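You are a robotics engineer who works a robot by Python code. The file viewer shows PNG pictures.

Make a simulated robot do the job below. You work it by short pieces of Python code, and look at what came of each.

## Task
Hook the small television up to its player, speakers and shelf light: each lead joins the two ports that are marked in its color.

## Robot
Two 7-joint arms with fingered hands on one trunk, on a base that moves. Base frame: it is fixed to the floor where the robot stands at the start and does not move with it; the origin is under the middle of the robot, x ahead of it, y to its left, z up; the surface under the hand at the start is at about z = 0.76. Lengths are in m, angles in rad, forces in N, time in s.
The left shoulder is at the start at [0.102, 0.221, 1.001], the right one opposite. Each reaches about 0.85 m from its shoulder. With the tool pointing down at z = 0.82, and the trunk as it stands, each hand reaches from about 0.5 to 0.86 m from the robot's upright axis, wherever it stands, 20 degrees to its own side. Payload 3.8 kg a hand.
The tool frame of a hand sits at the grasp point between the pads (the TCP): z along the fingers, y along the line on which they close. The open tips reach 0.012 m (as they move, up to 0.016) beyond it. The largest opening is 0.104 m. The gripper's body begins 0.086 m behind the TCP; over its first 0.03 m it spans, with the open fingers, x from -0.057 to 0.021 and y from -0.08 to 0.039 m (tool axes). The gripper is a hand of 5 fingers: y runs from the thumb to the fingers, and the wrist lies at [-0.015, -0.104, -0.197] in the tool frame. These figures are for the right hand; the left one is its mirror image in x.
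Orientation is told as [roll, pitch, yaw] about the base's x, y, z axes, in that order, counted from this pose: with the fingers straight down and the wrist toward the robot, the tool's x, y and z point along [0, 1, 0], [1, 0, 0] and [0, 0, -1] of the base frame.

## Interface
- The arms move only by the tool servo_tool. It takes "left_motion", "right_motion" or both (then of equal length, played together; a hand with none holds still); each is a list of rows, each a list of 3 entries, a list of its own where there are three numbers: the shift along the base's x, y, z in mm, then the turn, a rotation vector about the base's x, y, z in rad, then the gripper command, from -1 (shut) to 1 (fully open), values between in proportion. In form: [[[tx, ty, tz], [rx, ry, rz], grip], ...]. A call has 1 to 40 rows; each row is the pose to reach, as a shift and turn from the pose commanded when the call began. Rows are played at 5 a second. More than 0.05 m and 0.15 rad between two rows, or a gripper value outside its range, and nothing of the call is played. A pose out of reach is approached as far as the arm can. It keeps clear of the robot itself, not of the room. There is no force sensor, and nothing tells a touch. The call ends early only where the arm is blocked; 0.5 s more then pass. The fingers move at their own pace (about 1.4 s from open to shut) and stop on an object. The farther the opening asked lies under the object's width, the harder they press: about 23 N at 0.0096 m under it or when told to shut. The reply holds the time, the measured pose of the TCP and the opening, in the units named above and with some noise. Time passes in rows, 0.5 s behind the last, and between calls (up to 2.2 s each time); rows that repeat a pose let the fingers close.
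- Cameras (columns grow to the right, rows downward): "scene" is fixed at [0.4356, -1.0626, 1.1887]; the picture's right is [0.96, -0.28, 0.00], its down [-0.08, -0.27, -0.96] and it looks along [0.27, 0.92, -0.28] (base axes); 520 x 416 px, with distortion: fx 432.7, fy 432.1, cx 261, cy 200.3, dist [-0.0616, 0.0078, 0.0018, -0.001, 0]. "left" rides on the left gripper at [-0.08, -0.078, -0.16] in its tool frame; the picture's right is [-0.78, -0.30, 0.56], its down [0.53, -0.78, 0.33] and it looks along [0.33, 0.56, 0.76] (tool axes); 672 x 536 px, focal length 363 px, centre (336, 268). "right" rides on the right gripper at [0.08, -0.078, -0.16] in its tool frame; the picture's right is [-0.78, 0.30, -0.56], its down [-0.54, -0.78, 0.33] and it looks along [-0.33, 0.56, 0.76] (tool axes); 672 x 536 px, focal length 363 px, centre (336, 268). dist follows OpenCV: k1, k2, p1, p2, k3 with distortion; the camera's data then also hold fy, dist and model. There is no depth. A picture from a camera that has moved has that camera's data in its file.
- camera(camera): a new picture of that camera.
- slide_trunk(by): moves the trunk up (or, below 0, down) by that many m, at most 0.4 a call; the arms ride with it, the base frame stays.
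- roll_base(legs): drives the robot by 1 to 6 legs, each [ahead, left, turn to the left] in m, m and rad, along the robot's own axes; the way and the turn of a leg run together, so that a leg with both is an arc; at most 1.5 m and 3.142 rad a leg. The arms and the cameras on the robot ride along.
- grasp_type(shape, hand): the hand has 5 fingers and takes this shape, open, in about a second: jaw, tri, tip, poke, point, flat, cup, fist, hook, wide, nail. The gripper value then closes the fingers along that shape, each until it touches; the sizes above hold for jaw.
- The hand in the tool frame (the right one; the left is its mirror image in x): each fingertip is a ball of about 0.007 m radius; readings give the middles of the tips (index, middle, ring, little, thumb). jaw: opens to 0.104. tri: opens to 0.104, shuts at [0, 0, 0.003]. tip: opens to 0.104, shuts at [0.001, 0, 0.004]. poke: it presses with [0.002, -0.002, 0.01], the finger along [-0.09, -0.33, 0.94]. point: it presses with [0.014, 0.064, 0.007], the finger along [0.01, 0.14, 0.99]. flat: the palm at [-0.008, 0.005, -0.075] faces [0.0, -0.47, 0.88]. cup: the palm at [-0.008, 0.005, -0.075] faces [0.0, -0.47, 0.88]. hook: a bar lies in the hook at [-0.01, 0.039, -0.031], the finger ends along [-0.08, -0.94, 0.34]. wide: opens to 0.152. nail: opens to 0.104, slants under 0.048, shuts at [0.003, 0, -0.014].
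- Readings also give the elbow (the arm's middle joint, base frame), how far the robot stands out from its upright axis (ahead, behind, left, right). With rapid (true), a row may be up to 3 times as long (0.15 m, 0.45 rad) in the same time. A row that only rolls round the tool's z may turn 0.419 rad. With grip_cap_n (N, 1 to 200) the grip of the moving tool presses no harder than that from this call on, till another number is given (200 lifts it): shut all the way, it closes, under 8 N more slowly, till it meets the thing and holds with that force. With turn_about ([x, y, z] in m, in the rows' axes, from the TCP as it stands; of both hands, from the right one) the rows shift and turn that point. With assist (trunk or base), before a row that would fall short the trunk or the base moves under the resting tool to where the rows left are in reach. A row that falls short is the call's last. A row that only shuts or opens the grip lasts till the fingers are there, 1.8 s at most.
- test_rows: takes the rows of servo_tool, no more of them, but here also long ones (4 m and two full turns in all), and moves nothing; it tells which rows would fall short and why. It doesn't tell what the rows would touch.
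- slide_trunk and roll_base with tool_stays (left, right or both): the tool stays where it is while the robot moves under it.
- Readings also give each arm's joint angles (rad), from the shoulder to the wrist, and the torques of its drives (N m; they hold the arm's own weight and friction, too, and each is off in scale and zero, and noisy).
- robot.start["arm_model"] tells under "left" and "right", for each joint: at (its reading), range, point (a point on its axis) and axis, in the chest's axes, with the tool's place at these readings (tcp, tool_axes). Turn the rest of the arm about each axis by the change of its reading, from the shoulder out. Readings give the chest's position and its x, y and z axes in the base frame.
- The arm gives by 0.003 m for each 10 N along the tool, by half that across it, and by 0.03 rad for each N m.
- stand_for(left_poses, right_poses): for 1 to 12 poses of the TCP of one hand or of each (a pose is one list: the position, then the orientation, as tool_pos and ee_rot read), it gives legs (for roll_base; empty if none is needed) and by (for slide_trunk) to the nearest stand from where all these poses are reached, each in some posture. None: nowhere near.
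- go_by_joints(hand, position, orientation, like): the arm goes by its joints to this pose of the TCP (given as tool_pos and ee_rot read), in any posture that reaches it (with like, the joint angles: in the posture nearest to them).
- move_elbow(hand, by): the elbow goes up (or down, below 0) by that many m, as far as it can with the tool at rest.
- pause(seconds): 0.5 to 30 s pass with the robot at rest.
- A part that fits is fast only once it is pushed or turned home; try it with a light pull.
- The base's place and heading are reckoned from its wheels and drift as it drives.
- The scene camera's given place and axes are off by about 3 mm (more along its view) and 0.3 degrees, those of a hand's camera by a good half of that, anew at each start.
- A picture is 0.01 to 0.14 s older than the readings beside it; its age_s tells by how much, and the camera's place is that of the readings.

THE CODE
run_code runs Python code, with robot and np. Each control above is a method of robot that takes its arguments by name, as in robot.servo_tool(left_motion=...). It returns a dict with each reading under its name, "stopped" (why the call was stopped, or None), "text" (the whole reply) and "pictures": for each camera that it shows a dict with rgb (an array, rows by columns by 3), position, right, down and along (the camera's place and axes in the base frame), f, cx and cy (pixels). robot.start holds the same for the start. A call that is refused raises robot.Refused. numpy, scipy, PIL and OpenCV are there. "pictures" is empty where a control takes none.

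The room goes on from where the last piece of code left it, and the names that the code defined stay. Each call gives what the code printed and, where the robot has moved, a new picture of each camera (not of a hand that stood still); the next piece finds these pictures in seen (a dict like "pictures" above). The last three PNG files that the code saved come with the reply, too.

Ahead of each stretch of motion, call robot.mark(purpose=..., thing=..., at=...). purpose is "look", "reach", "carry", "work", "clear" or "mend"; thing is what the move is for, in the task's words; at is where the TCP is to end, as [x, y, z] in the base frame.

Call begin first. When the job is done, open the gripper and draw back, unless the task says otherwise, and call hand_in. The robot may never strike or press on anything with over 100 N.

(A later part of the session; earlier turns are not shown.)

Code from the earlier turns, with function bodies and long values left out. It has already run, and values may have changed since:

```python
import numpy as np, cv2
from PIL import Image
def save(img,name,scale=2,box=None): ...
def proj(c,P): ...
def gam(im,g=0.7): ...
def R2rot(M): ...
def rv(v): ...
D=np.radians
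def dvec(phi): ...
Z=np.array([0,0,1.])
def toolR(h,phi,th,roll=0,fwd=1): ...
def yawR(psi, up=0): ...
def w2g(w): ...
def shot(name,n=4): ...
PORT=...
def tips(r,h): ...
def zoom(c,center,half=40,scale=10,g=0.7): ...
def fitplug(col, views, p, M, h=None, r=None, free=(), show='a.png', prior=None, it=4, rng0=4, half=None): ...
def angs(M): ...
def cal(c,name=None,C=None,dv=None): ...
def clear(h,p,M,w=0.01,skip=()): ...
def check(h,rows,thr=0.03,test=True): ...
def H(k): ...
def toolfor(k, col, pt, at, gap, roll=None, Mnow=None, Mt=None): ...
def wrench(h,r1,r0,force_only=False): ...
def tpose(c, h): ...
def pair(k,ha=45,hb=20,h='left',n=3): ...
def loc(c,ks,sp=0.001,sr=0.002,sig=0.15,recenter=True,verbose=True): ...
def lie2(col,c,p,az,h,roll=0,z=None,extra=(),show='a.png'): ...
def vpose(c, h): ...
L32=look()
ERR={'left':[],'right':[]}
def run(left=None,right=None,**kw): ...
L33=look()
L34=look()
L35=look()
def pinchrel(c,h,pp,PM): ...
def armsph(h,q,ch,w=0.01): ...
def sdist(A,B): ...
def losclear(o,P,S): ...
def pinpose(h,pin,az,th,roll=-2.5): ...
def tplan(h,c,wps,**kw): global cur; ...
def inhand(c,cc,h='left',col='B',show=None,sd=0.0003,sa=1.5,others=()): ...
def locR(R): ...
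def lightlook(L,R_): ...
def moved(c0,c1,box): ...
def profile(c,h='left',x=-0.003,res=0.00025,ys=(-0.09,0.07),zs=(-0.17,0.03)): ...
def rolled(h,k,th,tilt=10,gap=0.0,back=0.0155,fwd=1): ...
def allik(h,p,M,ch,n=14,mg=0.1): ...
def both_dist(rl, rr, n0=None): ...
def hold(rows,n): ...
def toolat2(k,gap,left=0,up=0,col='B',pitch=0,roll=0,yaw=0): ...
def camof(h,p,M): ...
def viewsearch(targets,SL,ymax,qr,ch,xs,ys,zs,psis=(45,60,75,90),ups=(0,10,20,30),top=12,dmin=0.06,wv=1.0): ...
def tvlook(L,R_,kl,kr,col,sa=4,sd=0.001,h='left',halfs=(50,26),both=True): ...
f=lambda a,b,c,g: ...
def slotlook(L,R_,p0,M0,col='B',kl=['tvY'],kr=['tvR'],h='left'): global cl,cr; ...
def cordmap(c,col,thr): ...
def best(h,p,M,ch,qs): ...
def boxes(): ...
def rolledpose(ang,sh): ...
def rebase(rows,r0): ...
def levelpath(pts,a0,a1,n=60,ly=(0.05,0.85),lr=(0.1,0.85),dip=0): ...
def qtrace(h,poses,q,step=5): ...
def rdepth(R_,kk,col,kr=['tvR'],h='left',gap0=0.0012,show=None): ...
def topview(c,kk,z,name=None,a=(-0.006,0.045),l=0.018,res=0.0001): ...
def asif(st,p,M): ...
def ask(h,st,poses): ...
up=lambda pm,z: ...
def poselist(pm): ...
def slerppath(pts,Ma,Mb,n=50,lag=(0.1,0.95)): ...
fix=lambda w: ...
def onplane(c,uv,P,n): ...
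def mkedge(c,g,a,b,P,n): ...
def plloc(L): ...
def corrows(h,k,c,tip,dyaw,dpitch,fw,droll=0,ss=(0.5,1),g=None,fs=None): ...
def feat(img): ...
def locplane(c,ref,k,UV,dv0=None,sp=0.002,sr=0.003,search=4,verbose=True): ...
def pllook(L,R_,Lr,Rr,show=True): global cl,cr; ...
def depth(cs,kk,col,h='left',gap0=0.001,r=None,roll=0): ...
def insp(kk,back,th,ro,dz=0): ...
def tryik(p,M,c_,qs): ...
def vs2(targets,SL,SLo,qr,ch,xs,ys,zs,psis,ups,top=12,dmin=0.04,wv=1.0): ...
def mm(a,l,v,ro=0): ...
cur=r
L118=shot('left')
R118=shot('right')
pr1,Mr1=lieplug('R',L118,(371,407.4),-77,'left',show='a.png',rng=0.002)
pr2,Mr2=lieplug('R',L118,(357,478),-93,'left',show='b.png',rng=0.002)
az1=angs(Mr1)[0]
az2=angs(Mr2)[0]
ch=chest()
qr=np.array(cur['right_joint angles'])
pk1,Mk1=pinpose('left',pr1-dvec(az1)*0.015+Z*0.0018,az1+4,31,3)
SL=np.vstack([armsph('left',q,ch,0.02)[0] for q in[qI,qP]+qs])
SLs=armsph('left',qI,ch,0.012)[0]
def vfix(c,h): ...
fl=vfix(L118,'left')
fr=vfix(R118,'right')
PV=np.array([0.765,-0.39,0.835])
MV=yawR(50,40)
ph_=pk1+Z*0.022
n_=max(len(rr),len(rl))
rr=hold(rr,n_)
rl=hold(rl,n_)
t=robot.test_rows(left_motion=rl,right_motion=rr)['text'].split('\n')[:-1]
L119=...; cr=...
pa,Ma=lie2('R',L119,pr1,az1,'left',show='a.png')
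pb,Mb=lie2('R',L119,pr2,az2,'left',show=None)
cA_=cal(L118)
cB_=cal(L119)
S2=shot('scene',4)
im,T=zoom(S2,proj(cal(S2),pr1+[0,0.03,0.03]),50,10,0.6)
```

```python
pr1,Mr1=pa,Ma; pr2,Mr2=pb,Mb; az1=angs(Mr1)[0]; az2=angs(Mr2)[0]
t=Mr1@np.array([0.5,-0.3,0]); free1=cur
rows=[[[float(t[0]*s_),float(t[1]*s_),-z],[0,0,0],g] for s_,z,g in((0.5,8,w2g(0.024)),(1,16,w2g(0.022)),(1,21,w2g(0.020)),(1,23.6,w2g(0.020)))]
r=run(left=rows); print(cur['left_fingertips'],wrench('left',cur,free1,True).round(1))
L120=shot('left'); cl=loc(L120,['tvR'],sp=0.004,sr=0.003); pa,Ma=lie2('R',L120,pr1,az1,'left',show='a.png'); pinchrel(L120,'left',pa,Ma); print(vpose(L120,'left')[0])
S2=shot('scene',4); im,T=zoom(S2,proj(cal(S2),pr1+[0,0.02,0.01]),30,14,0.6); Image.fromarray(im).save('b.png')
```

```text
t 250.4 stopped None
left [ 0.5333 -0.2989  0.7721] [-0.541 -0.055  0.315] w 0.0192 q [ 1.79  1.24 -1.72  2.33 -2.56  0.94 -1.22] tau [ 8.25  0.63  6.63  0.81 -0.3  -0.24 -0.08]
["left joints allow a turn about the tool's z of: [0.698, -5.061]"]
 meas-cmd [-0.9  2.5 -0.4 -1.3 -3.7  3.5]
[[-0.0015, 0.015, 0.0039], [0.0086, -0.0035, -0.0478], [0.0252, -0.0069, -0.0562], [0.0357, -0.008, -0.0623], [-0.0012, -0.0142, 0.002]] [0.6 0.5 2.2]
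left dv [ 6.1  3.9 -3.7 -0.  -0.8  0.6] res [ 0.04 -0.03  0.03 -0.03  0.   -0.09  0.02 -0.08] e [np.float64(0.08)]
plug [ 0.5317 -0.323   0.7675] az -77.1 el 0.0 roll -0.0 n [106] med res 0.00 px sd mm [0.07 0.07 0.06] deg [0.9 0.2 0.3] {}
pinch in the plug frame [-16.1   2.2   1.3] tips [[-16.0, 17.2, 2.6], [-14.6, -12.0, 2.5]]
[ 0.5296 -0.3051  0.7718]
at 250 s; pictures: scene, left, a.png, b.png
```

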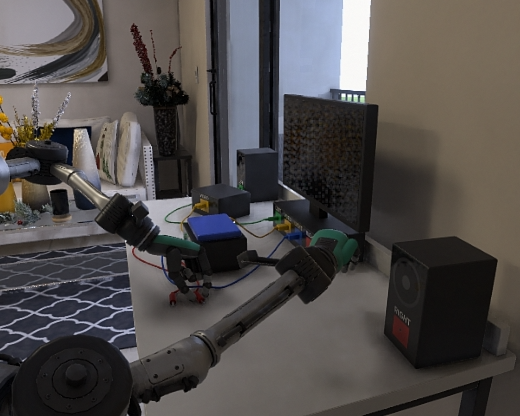

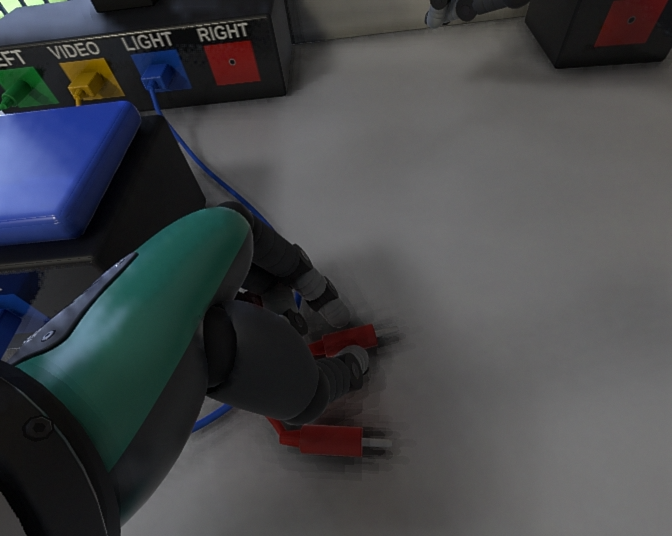

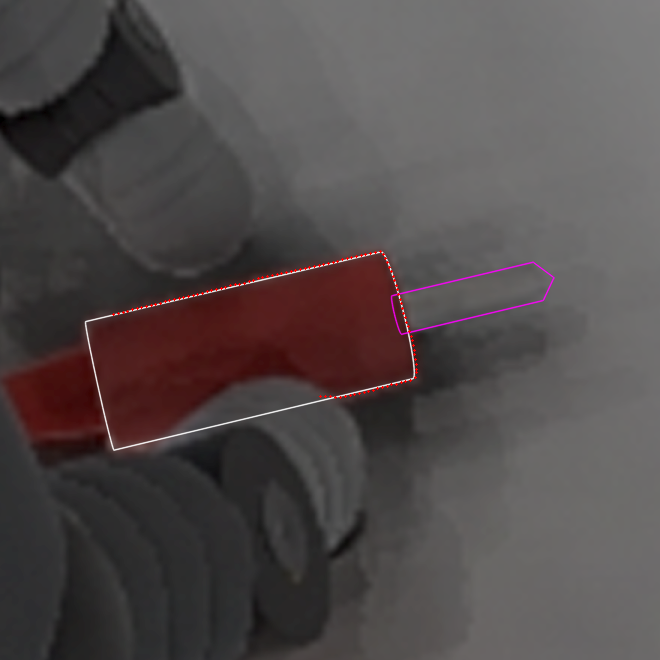

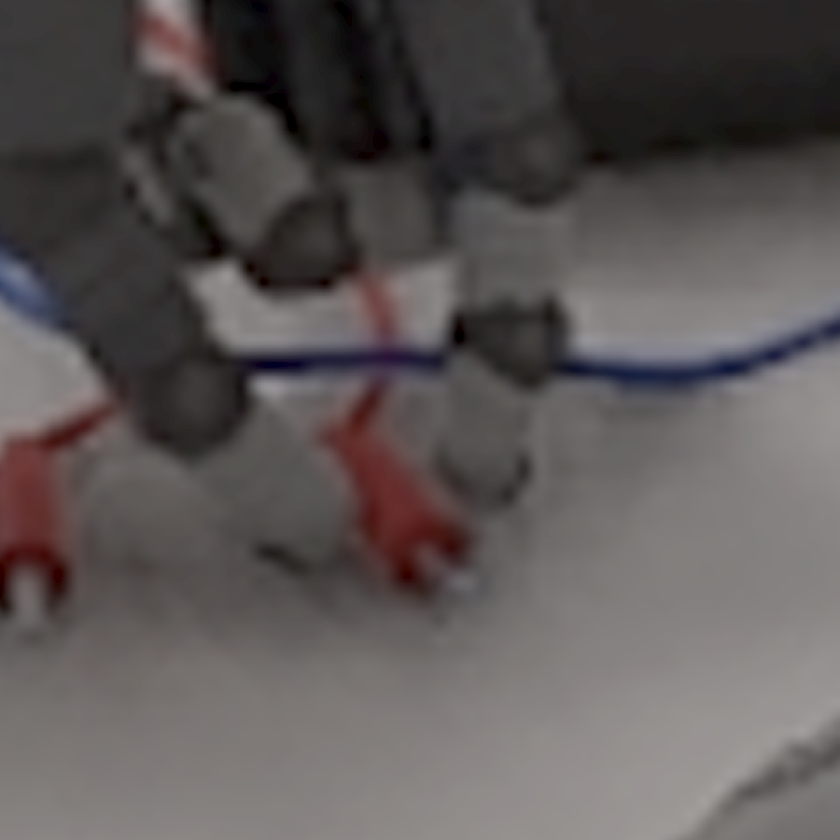

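```python
pb2,Mb2=lie2('R',L120,pr2,az2,'left',show='a.png')
for c in (L119,L120):
    pf,Mf=fitplug('R',[cal(c)],pb2 if c is L120 else pb,Mb2,'left',c['cur'],show=None,prior=lambda p,M:np.r_[[M[2,0]/0.02]*60],rng0=3)
print(tips(cur,'left')[[0,4]], tips(L34['cur'],'left')[[0,4]],vpose(L34,'left')[0],vpose(L33,'left')[0],vpose(L32,'left')[0])
a=[zoom(c,(345,340),45,9,0.55)[0] for c in (L120,L33,L34)]; Image.fromarray(np.hstack(a)).save('b.png')
```

```text
plug [ 0.4785 -0.3148  0.7675] az -93.0 el -0.1 roll 0.0 n [197] med res 0.12 px sd mm [0.05 0.05 0.06] deg [0.9 0.2 0.2] {}
plug [ 0.4781 -0.3148  0.7672] az -92.8 el -0.1 roll -0.1 n [180] med res 0.06 px sd mm [0.11 0.07 0.59] deg [0.9 0.2 0.2] {}
plug [ 0.4779 -0.3149  0.7704] az -93.0 el -0.1 roll 0.0 n [201] med res 0.04 px sd mm [0.1  0.05 0.49] deg [0.9 0.2 0.1] {}
[[ 0.5487 -0.2973  0.7704]
 [ 0.5205 -0.3052  0.7702]] [[0.5094 0.0351 0.7699]
 [0.4879 0.0288 0.7712]] [0.4995 0.0364 0.7726] [0.4995 0.0367 0.7729] [0.4998 0.0357 0.7728]
at 250 s; pictures: a.png
```

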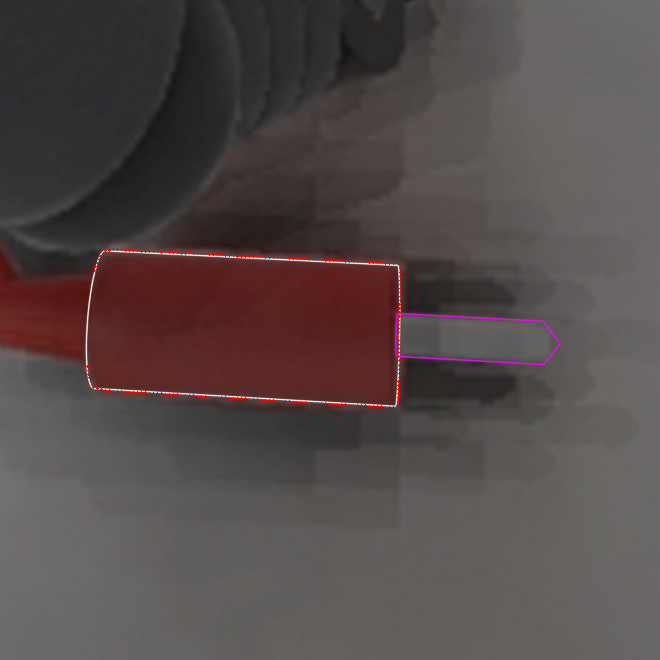

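```python
t=Ma@np.array([0.3,-2.2,0.3]); t=[float(a) for a in t]
r=run(left=[[t,[0,0,0],w2g(0.020)],[t,[0,0,0],w2g(0.0165)],[t,[0,0,0],-1]],grip_cap_n=4); print(cur['left_fingertips'],wrench('left',cur,free1,True).round(1))
L121=shot('left'); cl=loc(L121,['tvR'],sp=0.004,sr=0.003); pa,Ma=lie2('R',L121,pa,az1,'left',show='a.png'); pinchrel(L121,'left',pa,Ma); print(vpose(L121,'left')[0])
S2=shot('scene',4); im,T=zoom(S2,proj(cal(S2),pr1+[0,0.02,0.01]),30,14,0.6); Image.fromarray(im).save('b.png')
```

```text
t 251.8 stopped None
left [ 0.5322 -0.3004  0.7732] [-0.541 -0.055  0.315] w 0.016 q [ 1.79  1.24 -1.72  2.34 -2.56  0.94 -1.21] tau [ 8.76  0.54  7.13  0.83 -0.64 -0.22  0.  ]
["left joints allow a turn about the tool's z of: [0.698, -5.061]"]
 meas-cmd [ 0.1  1.8  0.4 -1.3 -3.7  3.5]
[[-0.001, 0.0123, 0.0026], [0.0085, -0.0033, -0.053], [0.0254, -0.005, -0.0606], [0.0356, -0.007, -0.066], [-0.0021, -0.0126, 0.0022]] [-0.3  0.2  1. ]
left dv [ 7.6  3.2 -3.5  0.  -1.   0.4] res [ 0.05 -0.03  0.02 -0.04 -0.02 -0.07  0.02 -0.06] e [np.float64(0.07)]
plug [ 0.5304 -0.3232  0.7675] az -76.8 el -0.0 roll -0.0 n [78] med res 0.00 px sd mm [0.07 0.07 0.06] deg [0.9 0.2 0.6] {}
pinch in the plug frame [-15.2   1.4   1.5] tips [[-15.9, 13.6, 3.4], [-13.0, -11.2, 3.0]]
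[ 0.5276 -0.3064  0.772 ]
at 252 s; pictures: scene, left, a.png, b.png
```

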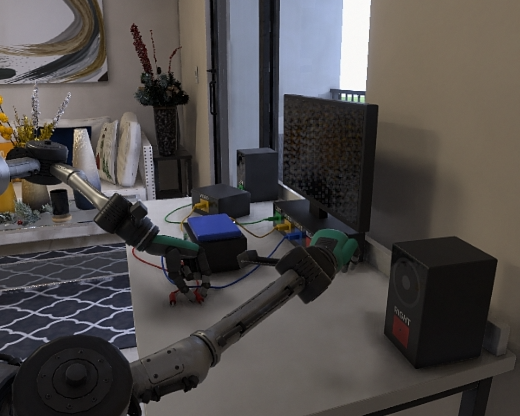

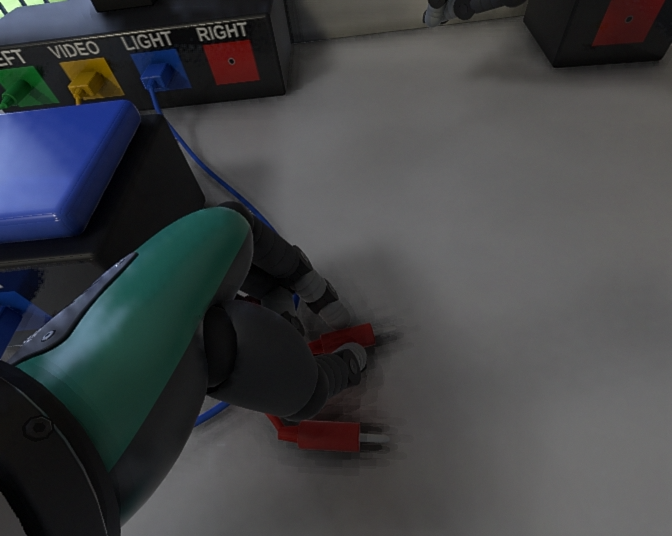

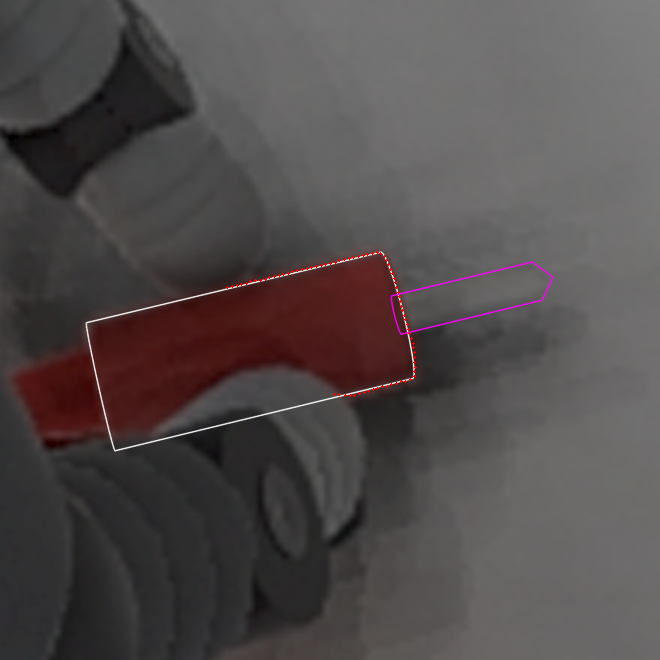

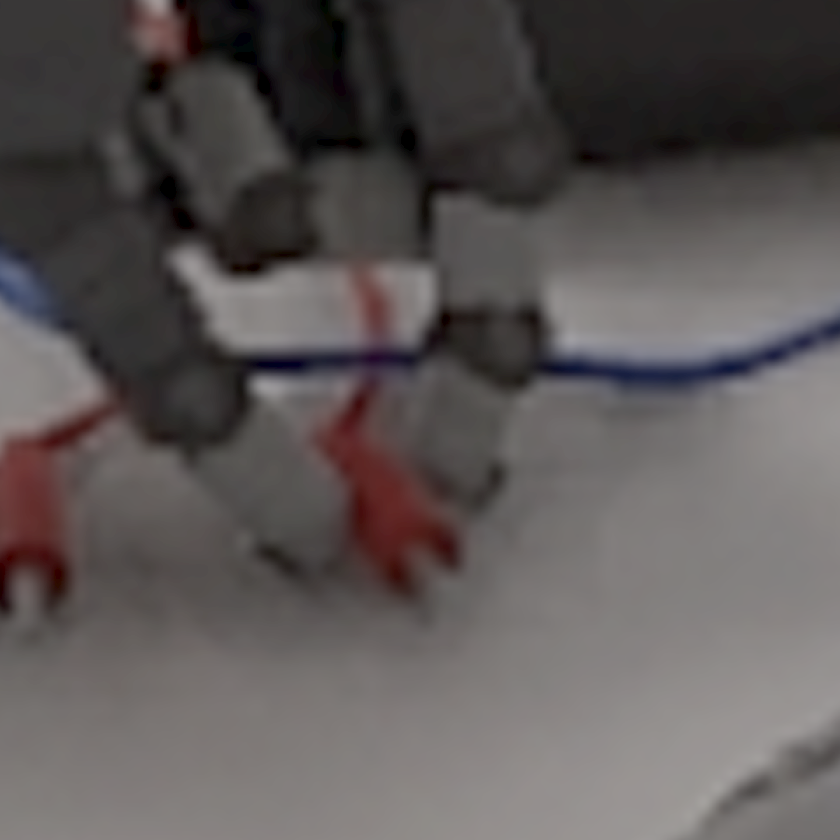

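```python
for nm in('L32','L33','L34','L35','L36','L37','L120','L121'):
    c=globals()[nm]['cur']; f_=np.array(c['left_fingertips']); print(nm,c['left_width'],f_[[0,4]].tolist(),round(float(np.linalg.norm(f_[0]-f_[4])),4),tips(c,'left')[[0,4],2])
r_=robot.camera(camera='left'); print(r_['text'][:600])
a=[zoom(c,(345,340),45,9,0.55)[0] for c in (L121,L34,L35)]; Image.fromarray(np.hstack(a)).save('c.png')
```

```text
L32 0.0051 [[-0.0009, 0.0101, 0.0042], [-0.0018, -0.0108, 0.0026]] 0.021 [0.7724 0.7731]
L33 0.0203 [[-0.0003, 0.0177, 0.005], [-0.0016, -0.0174, 0.0036]] 0.0352 [0.7698 0.7699]
L34 0.0047 [[-0.0007, 0.0099, 0.0043], [-0.0023, -0.0124, 0.0024]] 0.0224 [0.7699 0.7712]
L35 0.0057 [[-0.0007, 0.0099, 0.0043], [-0.0003, -0.0129, 0.0037]] 0.0228 [0.7866 0.7856]
L36 0.0057 [[-0.0007, 0.0099, 0.0043], [-0.0026, -0.0117, 0.0032]] 0.0217 [0.797  0.8061]
L37 0.0041 [[-0.0007, 0.0099, 0.0043], [-0.0023, -0.0125, 0.0039]] 0.0225 [0.7998 0.8086]
L120 0.0192 [[-0.0015, 0.015, 0.0039], [-0.0012, -0.0142, 0.002]] 0.0293 [0.7704 0.7702]
L121 0.016 [[-0.001, 0.0123, 0.0026], [-0.0021, -0.0126, 0.0022]] 0.0249 [0.7722 0.7717]
taken
at 252 s; pictures: none, as the robot has not moved
```

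```python
print(L34['cur']['left_fingertips'])
r=robot.pause(seconds=0.5); cur=r; print(cur['clock'],cur['left_width'],cur['left_fingertips'])
L122=shot('left')
a=[zoom(c,(345,340),45,9,0.55)[0] for c in (L121,L122,L34)]; Image.fromarray(np.hstack(a)).save('a.png')
```

```text
[[-0.0007, 0.0099, 0.0043], [0.0091, -0.0035, -0.052], [0.0252, -0.0072, -0.0604], [0.0362, -0.008, -0.0665], [-0.0023, -0.0124, 0.0024]]
252.3 0.014 [[-0.001, 0.0123, 0.0026], [0.0087, -0.004, -0.0544], [0.0254, -0.005, -0.0606], [0.0356, -0.007, -0.066], [-0.0021, -0.0126, 0.0022]]
at 252 s; pictures: scene
```

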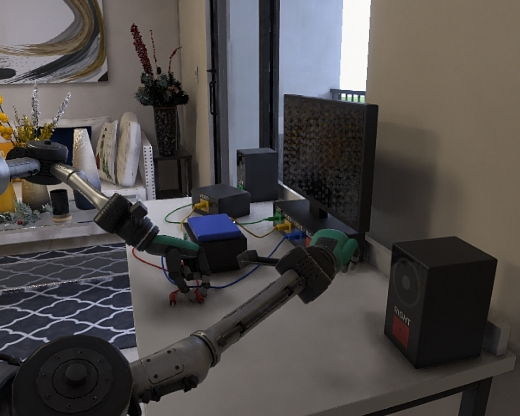

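```python
a=[zoom(c,(345,340),40,8,0.55)[0] for c in (L120,L121,L122,L33,L34,L35)]; Image.fromarray(np.vstack([np.hstack(a[:3]),np.hstack(a[3:])])).save('a.png')
```

```text
at 252 s; pictures: a.png
```

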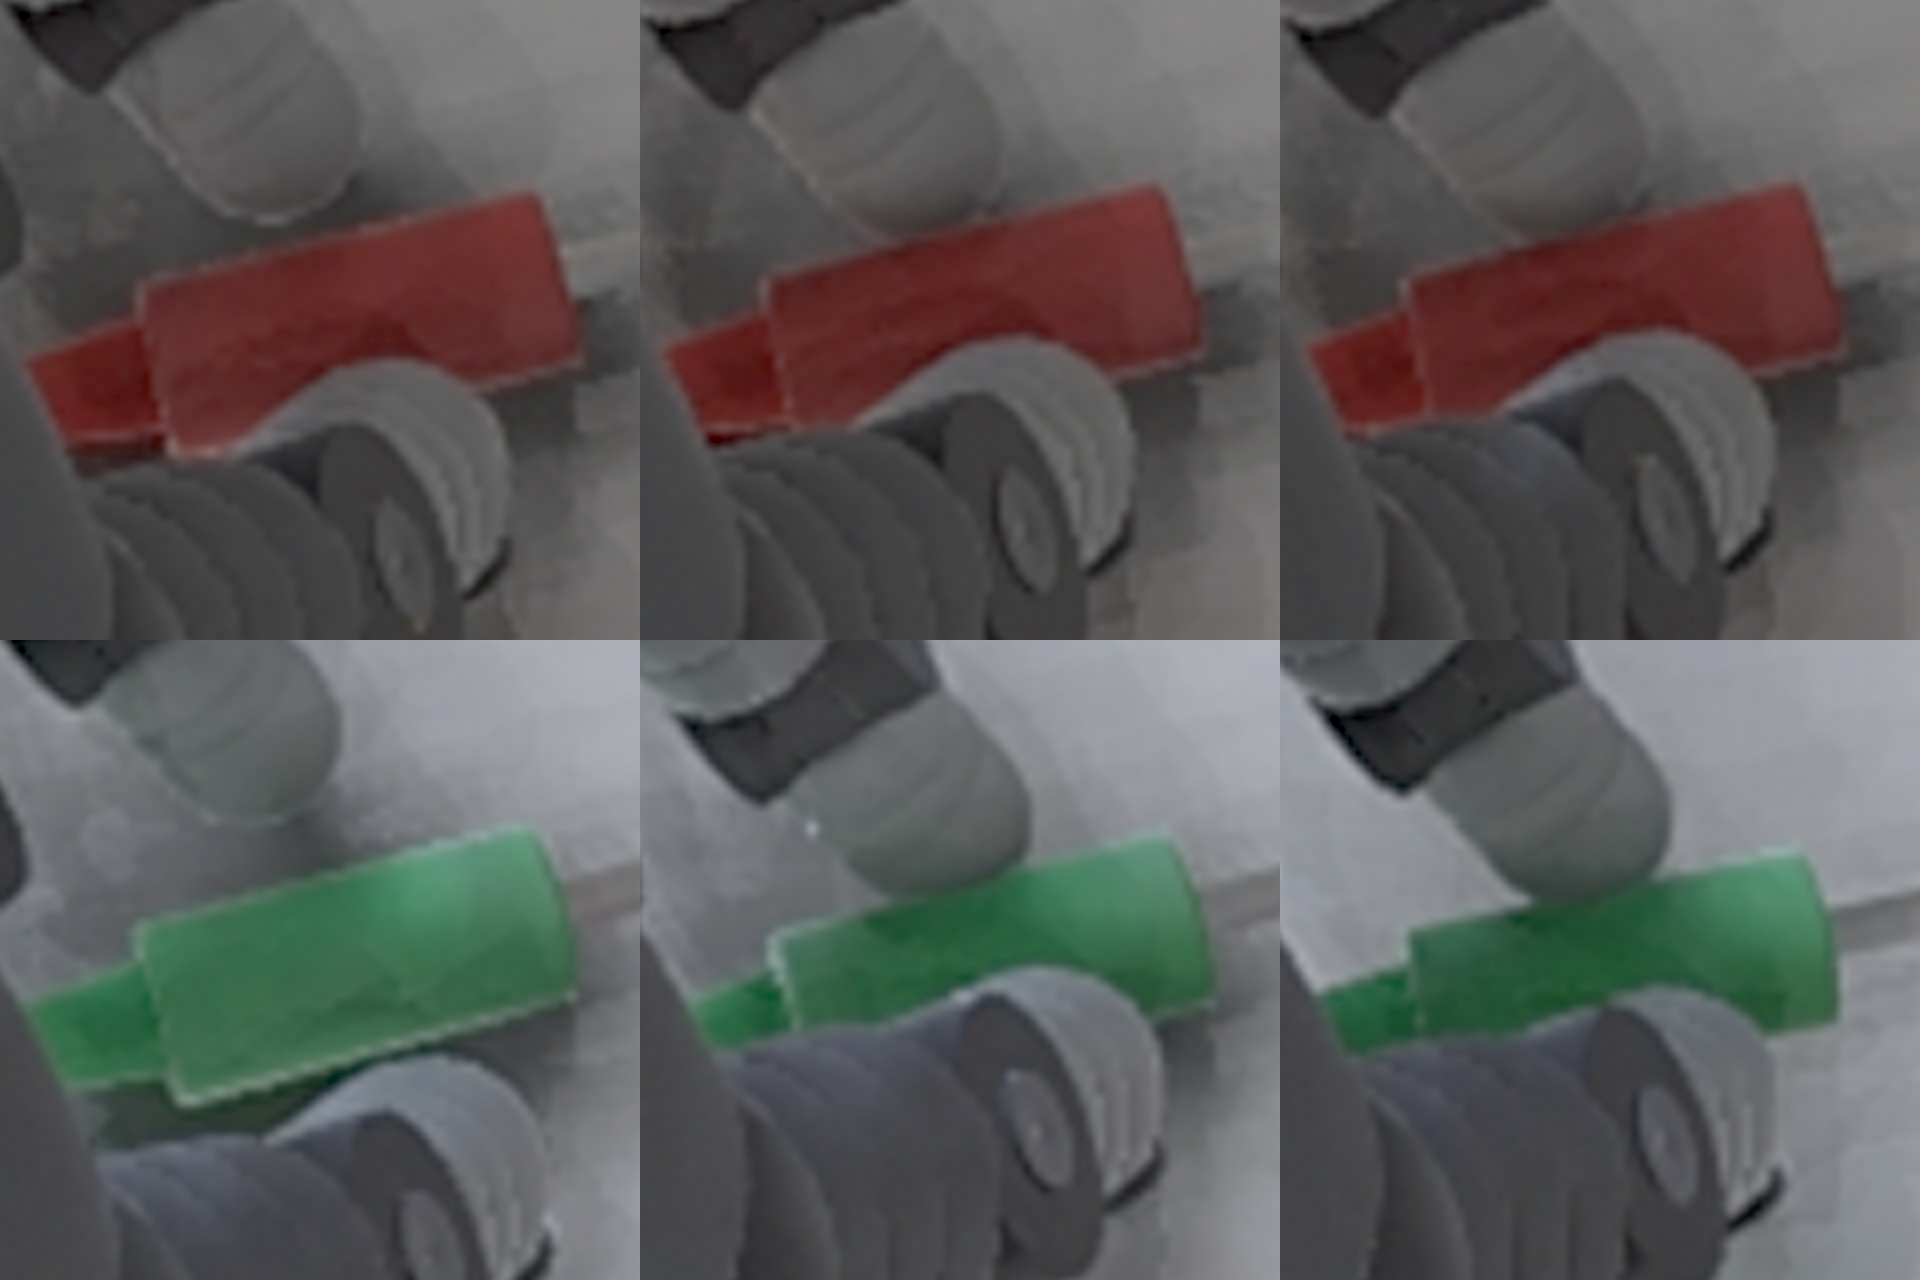

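```python
r=robot.pause(seconds=1.2); cur=r; print(cur['clock'],cur['left_width'],cur['left_fingertips'])
L123=shot('left')
a=[zoom(c,(345,340),40,8,0.55)[0] for c in (L122,L123,L34)]; Image.fromarray(np.hstack(a)).save('a.png')
```

```text
253.5 0.0127 [[-0.0008, 0.0104, 0.0034], [0.0087, -0.004, -0.0544], [0.0254, -0.005, -0.0606], [0.0356, -0.007, -0.066], [-0.0003, -0.0107, 0.0018]]
at 253 s; pictures: scene, a.png
```

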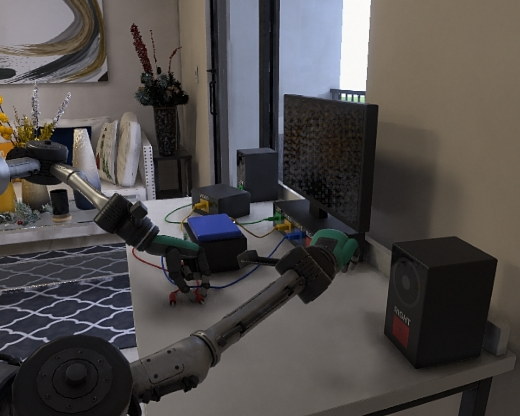

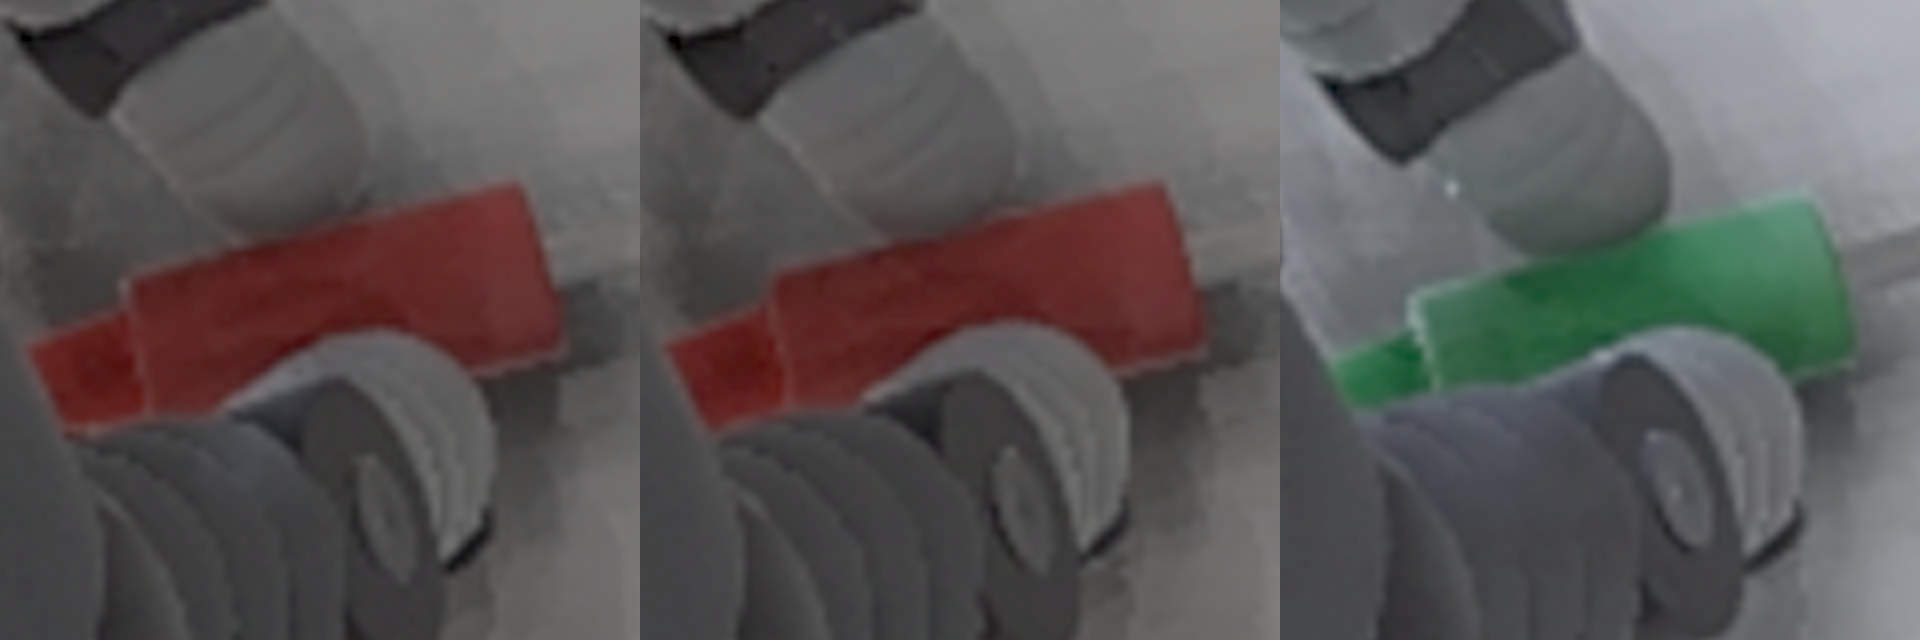

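```python
a_=dvec(az1); l_=dvec(az1+90)
robot.mark(purpose='carry',thing='red lead plug to the TV',at=[0.766,-0.204,0.803])
rows=[[[float(x) for x in a_*f+l_*l+Z*z],[0,0,D(w)],-1] for f,l,z,w in((1,0,3,0),(5,0,7,0),(14,2,10,2),(24,6,13,6),(30,10,15,9))]
r=run(left=rows); print(cur['left_width'],cur['left_fingertips'],wrench('left',cur,free1,True).round(1))
L124=shot('left'); R124=shot('right')
a=[zoom(c,(345,340),40,8,0.55)[0] for c in (L123,L124)]; Image.fromarray(np.hstack(a)).save('a.png')
S2=shot('scene',4); im,T=zoom(S2,proj(cal(S2),pr1+[0,0.0,0.02]),50,10,0.6); Image.fromarray(im).save('b.png')
```

```text
t 254.8 stopped None
left [ 0.5477 -0.3292  0.7869] [-0.538 -0.051  0.468] w 0.0127 q [ 1.8   1.05 -1.66  2.3  -2.57  1.19 -1.03] tau [11.37 -0.45  8.32  1.17 -0.87 -0.03  0.11]
["left joints allow a turn about the tool's z of: [1.92, -4.887]"]
 meas-cmd [-1.4 -0.3 -0.9  0.2  1.1 -0.4]
0.0127 [[-0.0008, 0.0104, 0.0034], [0.0087, -0.004, -0.0544], [0.0254, -0.005, -0.0606], [0.0356, -0.007, -0.066], [-0.0003, -0.0107, 0.0018]] [ 1.9 -1.7 -3.4]
at 255 s; pictures: scene, left, a.png, b.png
```

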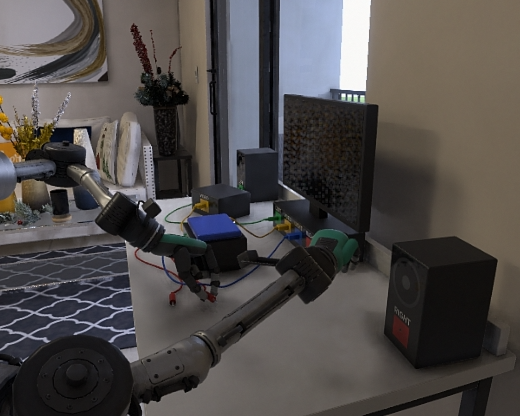

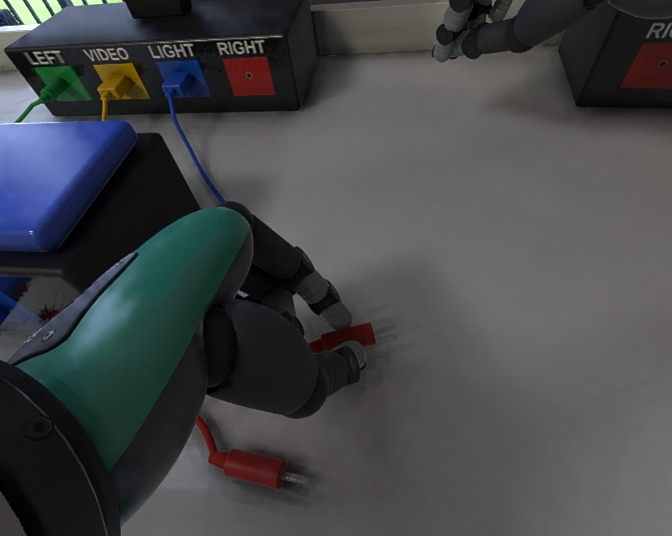

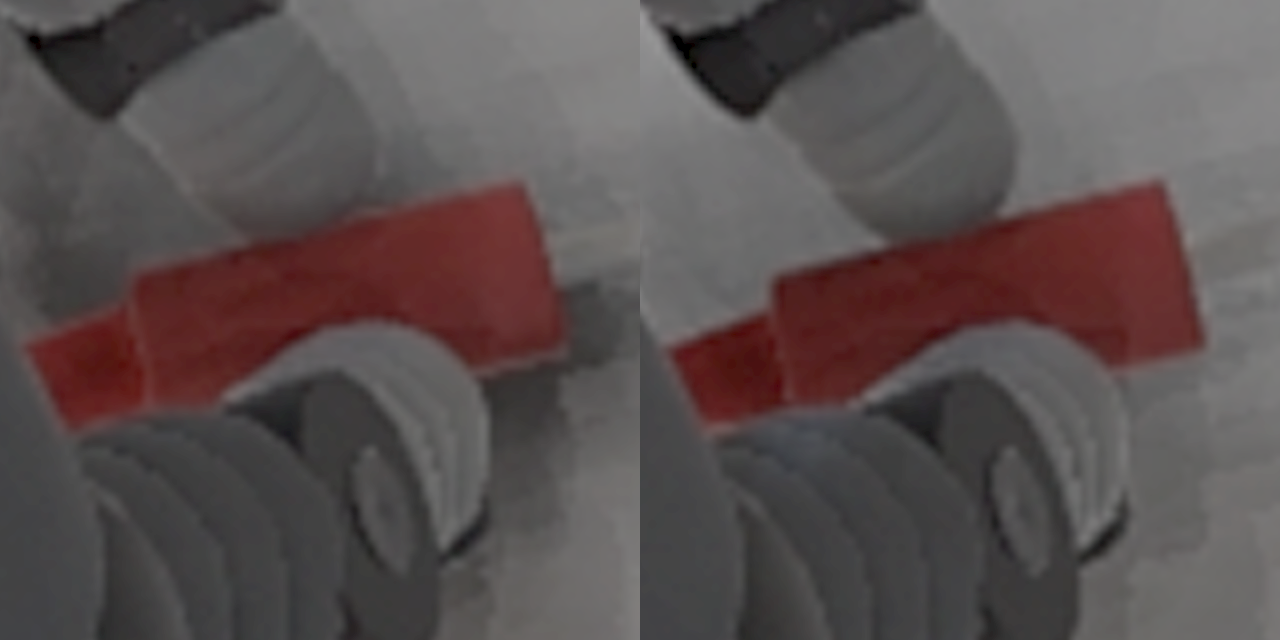

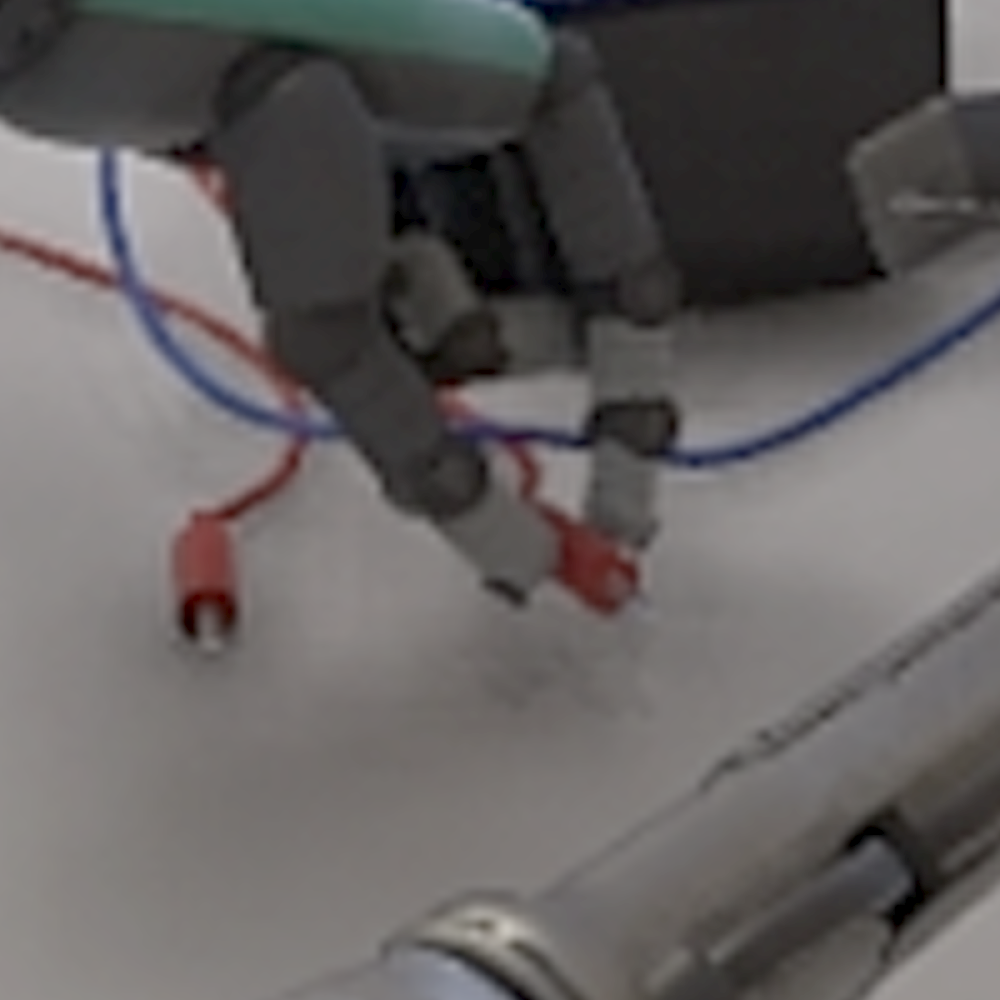

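```python
k='tvR'; d=dvec(PORT[k][1]); u=dvec(PORT[k][1]+90)
c3=loc(L123,['tvR'],sp=0.004,sr=0.003); pa,Ma=lie2('R',L123,pa,az1,'left',show=None); pinchrel(L123,'left',pa,Ma)
pv,Mv=vpose(L123,'left'); PT=Mv.T@(pa-pv); MT=Mv.T@Ma; print(PT*1000,MT[:,0])
cl=loc(L124,['tvR'],sp=0.004,sr=0.003); p1,M1=inhand(L124,cl,'left','R',sd=0.0003,sa=3)
pe,Me=toolfor(k,'R',PT,MT[:,0],0.011,Mnow=toolR('left',PORT[k][1],31,-7)); print(pe,R2rot(Me))
pv,Mv=vpose(L124,'left'); fl=vfix(L124,'left')
way=[pinpose('left',P,a,31,r_) for P,a,r_ in(([0.60,-0.342,0.790],-44,0),([0.68,-0.318,0.798],-20,-4),([0.742,-0.255,0.803],-2,-7))]
rl=tplan('left',L124,[fl(*w) for w in way]+[fl(pe,Me)],vmax=0.026,wmax=0.11)
p0,M0=vpose(L124,'left'); worst={}
for t,w,g in rl:
    for kk,(dd,j) in clear('left',p0+np.array(t)/1000,rv(w)@M0,0.012).items():
        if kk not in worst or dd<worst[kk][0]: worst[kk]=(round(float(dd),4),j)
print(len(rl),{a:b for a,b in worst.items() if b[0]<0.04})
both_dist(rl,[[[0,0,0],[0,0,0],-1]]*len(rl)); print(robot.test_rows(left_motion=rl)['text'].split('\n')[:-1])
```

```text
left dv [ 7.5  3.1 -3.5  0.  -0.9  0.3] res [ 0.02 -0.01  0.02 -0.04  0.01 -0.09  0.01 -0.05] e [np.float64(0.07)]
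plug [ 0.5308 -0.3231  0.7675] az -73.4 el -0.0 roll 0.0 n [21] med res 0.00 px sd mm [0.12 0.26 0.06] deg [0.9 0.2 2.4] {}
pinch in the plug frame [-15.2   1.9   1.5] tips [[-14.8, 12.3, 2.5], [-15.6, -8.8, 2.5]]
[-12.3183  -2.3892  12.4549] [-0.8579 -0.0242  0.5133]
left dv [ 5.9  4.7 -3.3  1.  -1.   0.2] res [-0.06 -0.01  0.04  0.02 -0.   -0.01 -0.12 -0.03] e [np.float64(0.08)]
plug [ 0.5497 -0.3508  0.7825] az -65.9 el -0.3 roll -0.1 n [76] med res 0.05 px sd mm [0.08 0.1  0.09] deg [0.7 0.9 0.7] {}
in hand shift [-0.14 -0.08 -0.05] [-0.   0.3 -1.3]
[ 0.7608 -0.2015  0.8039] [-0.5363  0.1221  1.6412]
15 {'light': (0.011, 18), 'tvbase': (0.0325, 6), 'table': (0.0148, 0), 'lighttop': (0.0178, 18)}
arm distance [0.13 0.11 0.09 0.08 0.07 0.06 0.07 0.06 0.05 0.05 0.06 0.07 0.08 0.09 0.09]
end q [ 1.89  0.44 -1.64  1.07 -2.26  1.55 -0.62] [ 1.53  0.33 -1.16  1.04  1.81 -0.38 -0.71]
['every row is in reach']
at 255 s; pictures: scene
```

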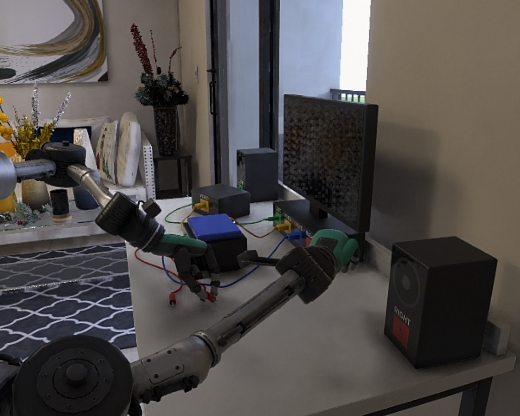

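```python
PT=Mv.T@(p1-pv); MT=Mv.T@M1
pe,Me=toolfor(k,'R',PT,MT[:,0],0.010,Mnow=toolR('left',PORT[k][1],31,-7))
way=[pinpose('left',P,a,31,r_) for P,a,r_ in(([0.60,-0.345,0.790],-44,0),([0.69,-0.325,0.799],-20,-4),([0.753,-0.265,0.804],-1,-7))]
rl=tplan('left',L124,[fl(*w) for w in way]+[fl(pe,Me)],vmax=0.026,wmax=0.11)
cs=[min(v[0] for kk,v in clear('left',p0+np.array(t)/1000,rv(w)@M0,0.012).items() if kk!='table') for t,w,g in rl]; print(np.round(cs,3))
both_dist(rl,[[[0,0,0],[0,0,0],-1]]*len(rl)); t=robot.test_rows(left_motion=rl)['text'].split('\n')[:-1]; print(t)
if min(cs)>0.014 and 'every row' in t[0]:
    r=run(left=rl); print(cur['left_width'],cur['left_fingertips'])
    L125,R125=pair(k,50,26)
```

```text
[0.041 0.046 0.052 0.057 0.06  0.062 0.062 0.062 0.058 0.049 0.038 0.028 0.018 0.017 0.018]
arm distance [0.13 0.11 0.09 0.08 0.06 0.06 0.06 0.04 0.04 0.04 0.05 0.07 0.07 0.08 0.08]
end q [ 1.89  0.42 -1.63  1.05 -2.26  1.56 -0.61] [ 1.53  0.33 -1.16  1.04  1.81 -0.38 -0.71]
['every row is in reach']
t 258.4 stopped None
left [ 0.7649 -0.1937  0.8039] [-0.531  0.123  1.662] w 0.0 q [ 1.83  0.43 -1.51  1.05 -2.36  1.59 -0.65] tau [17.85 -0.72  6.28  0.7  -0.85  0.13  0.02]
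["left joints allow a turn about the tool's z of: [2.967, -0.698]"]
 meas-cmd [-2.   2.1 -0.9 -1.3  3.4 -4.3]
0.0 [[-0.0022, 0.0045, 0.0048], [0.0076, -0.0042, -0.0548], [0.0249, -0.0059, -0.0619], [0.0363, -0.0058, -0.0676], [-0.0002, -0.0056, 0.0023]]
at 258 s; pictures: scene, left, c.png
```

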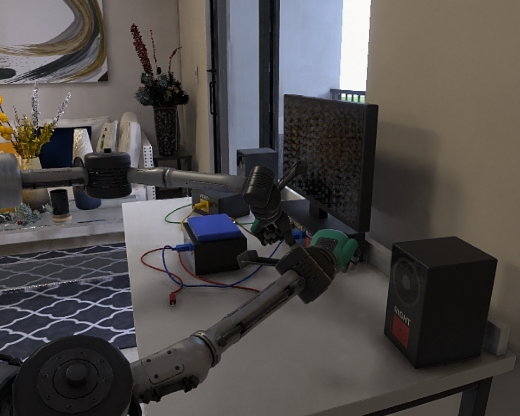

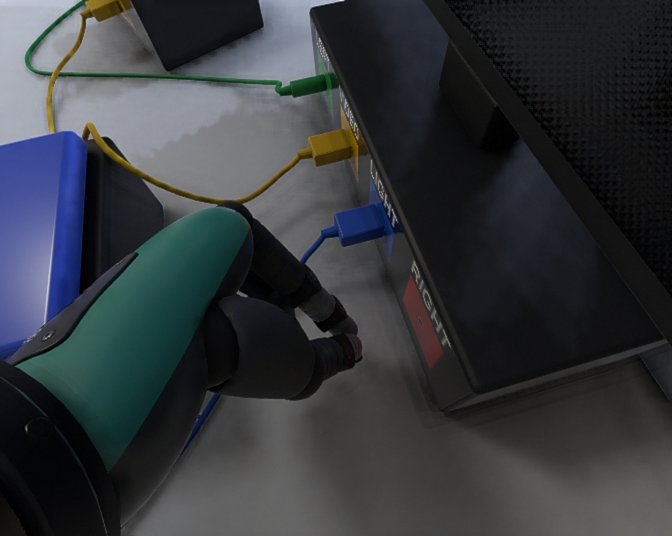

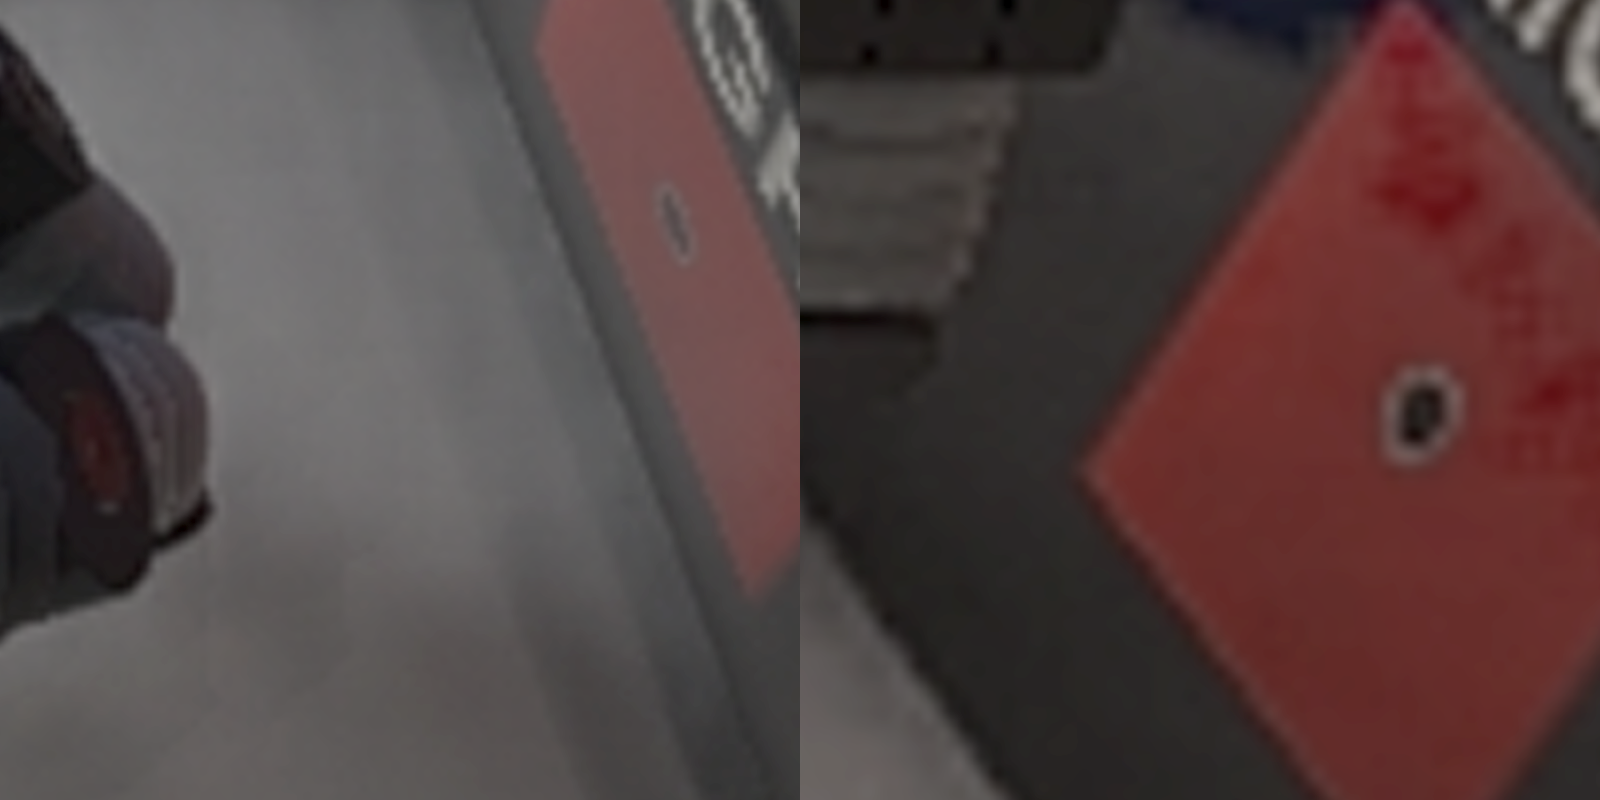

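```python
S3=shot('scene',6); im,T=zoom(S3,(225,275),90,7,0.6); Image.fromarray(im).save('a.png')
save(gam(R125['rgb'],0.6),'b.png',2); save(gam(L125['rgb'],0.6),'c.png',2)
```

```text
at 258 s; pictures: a.png, b.png, c.png
```

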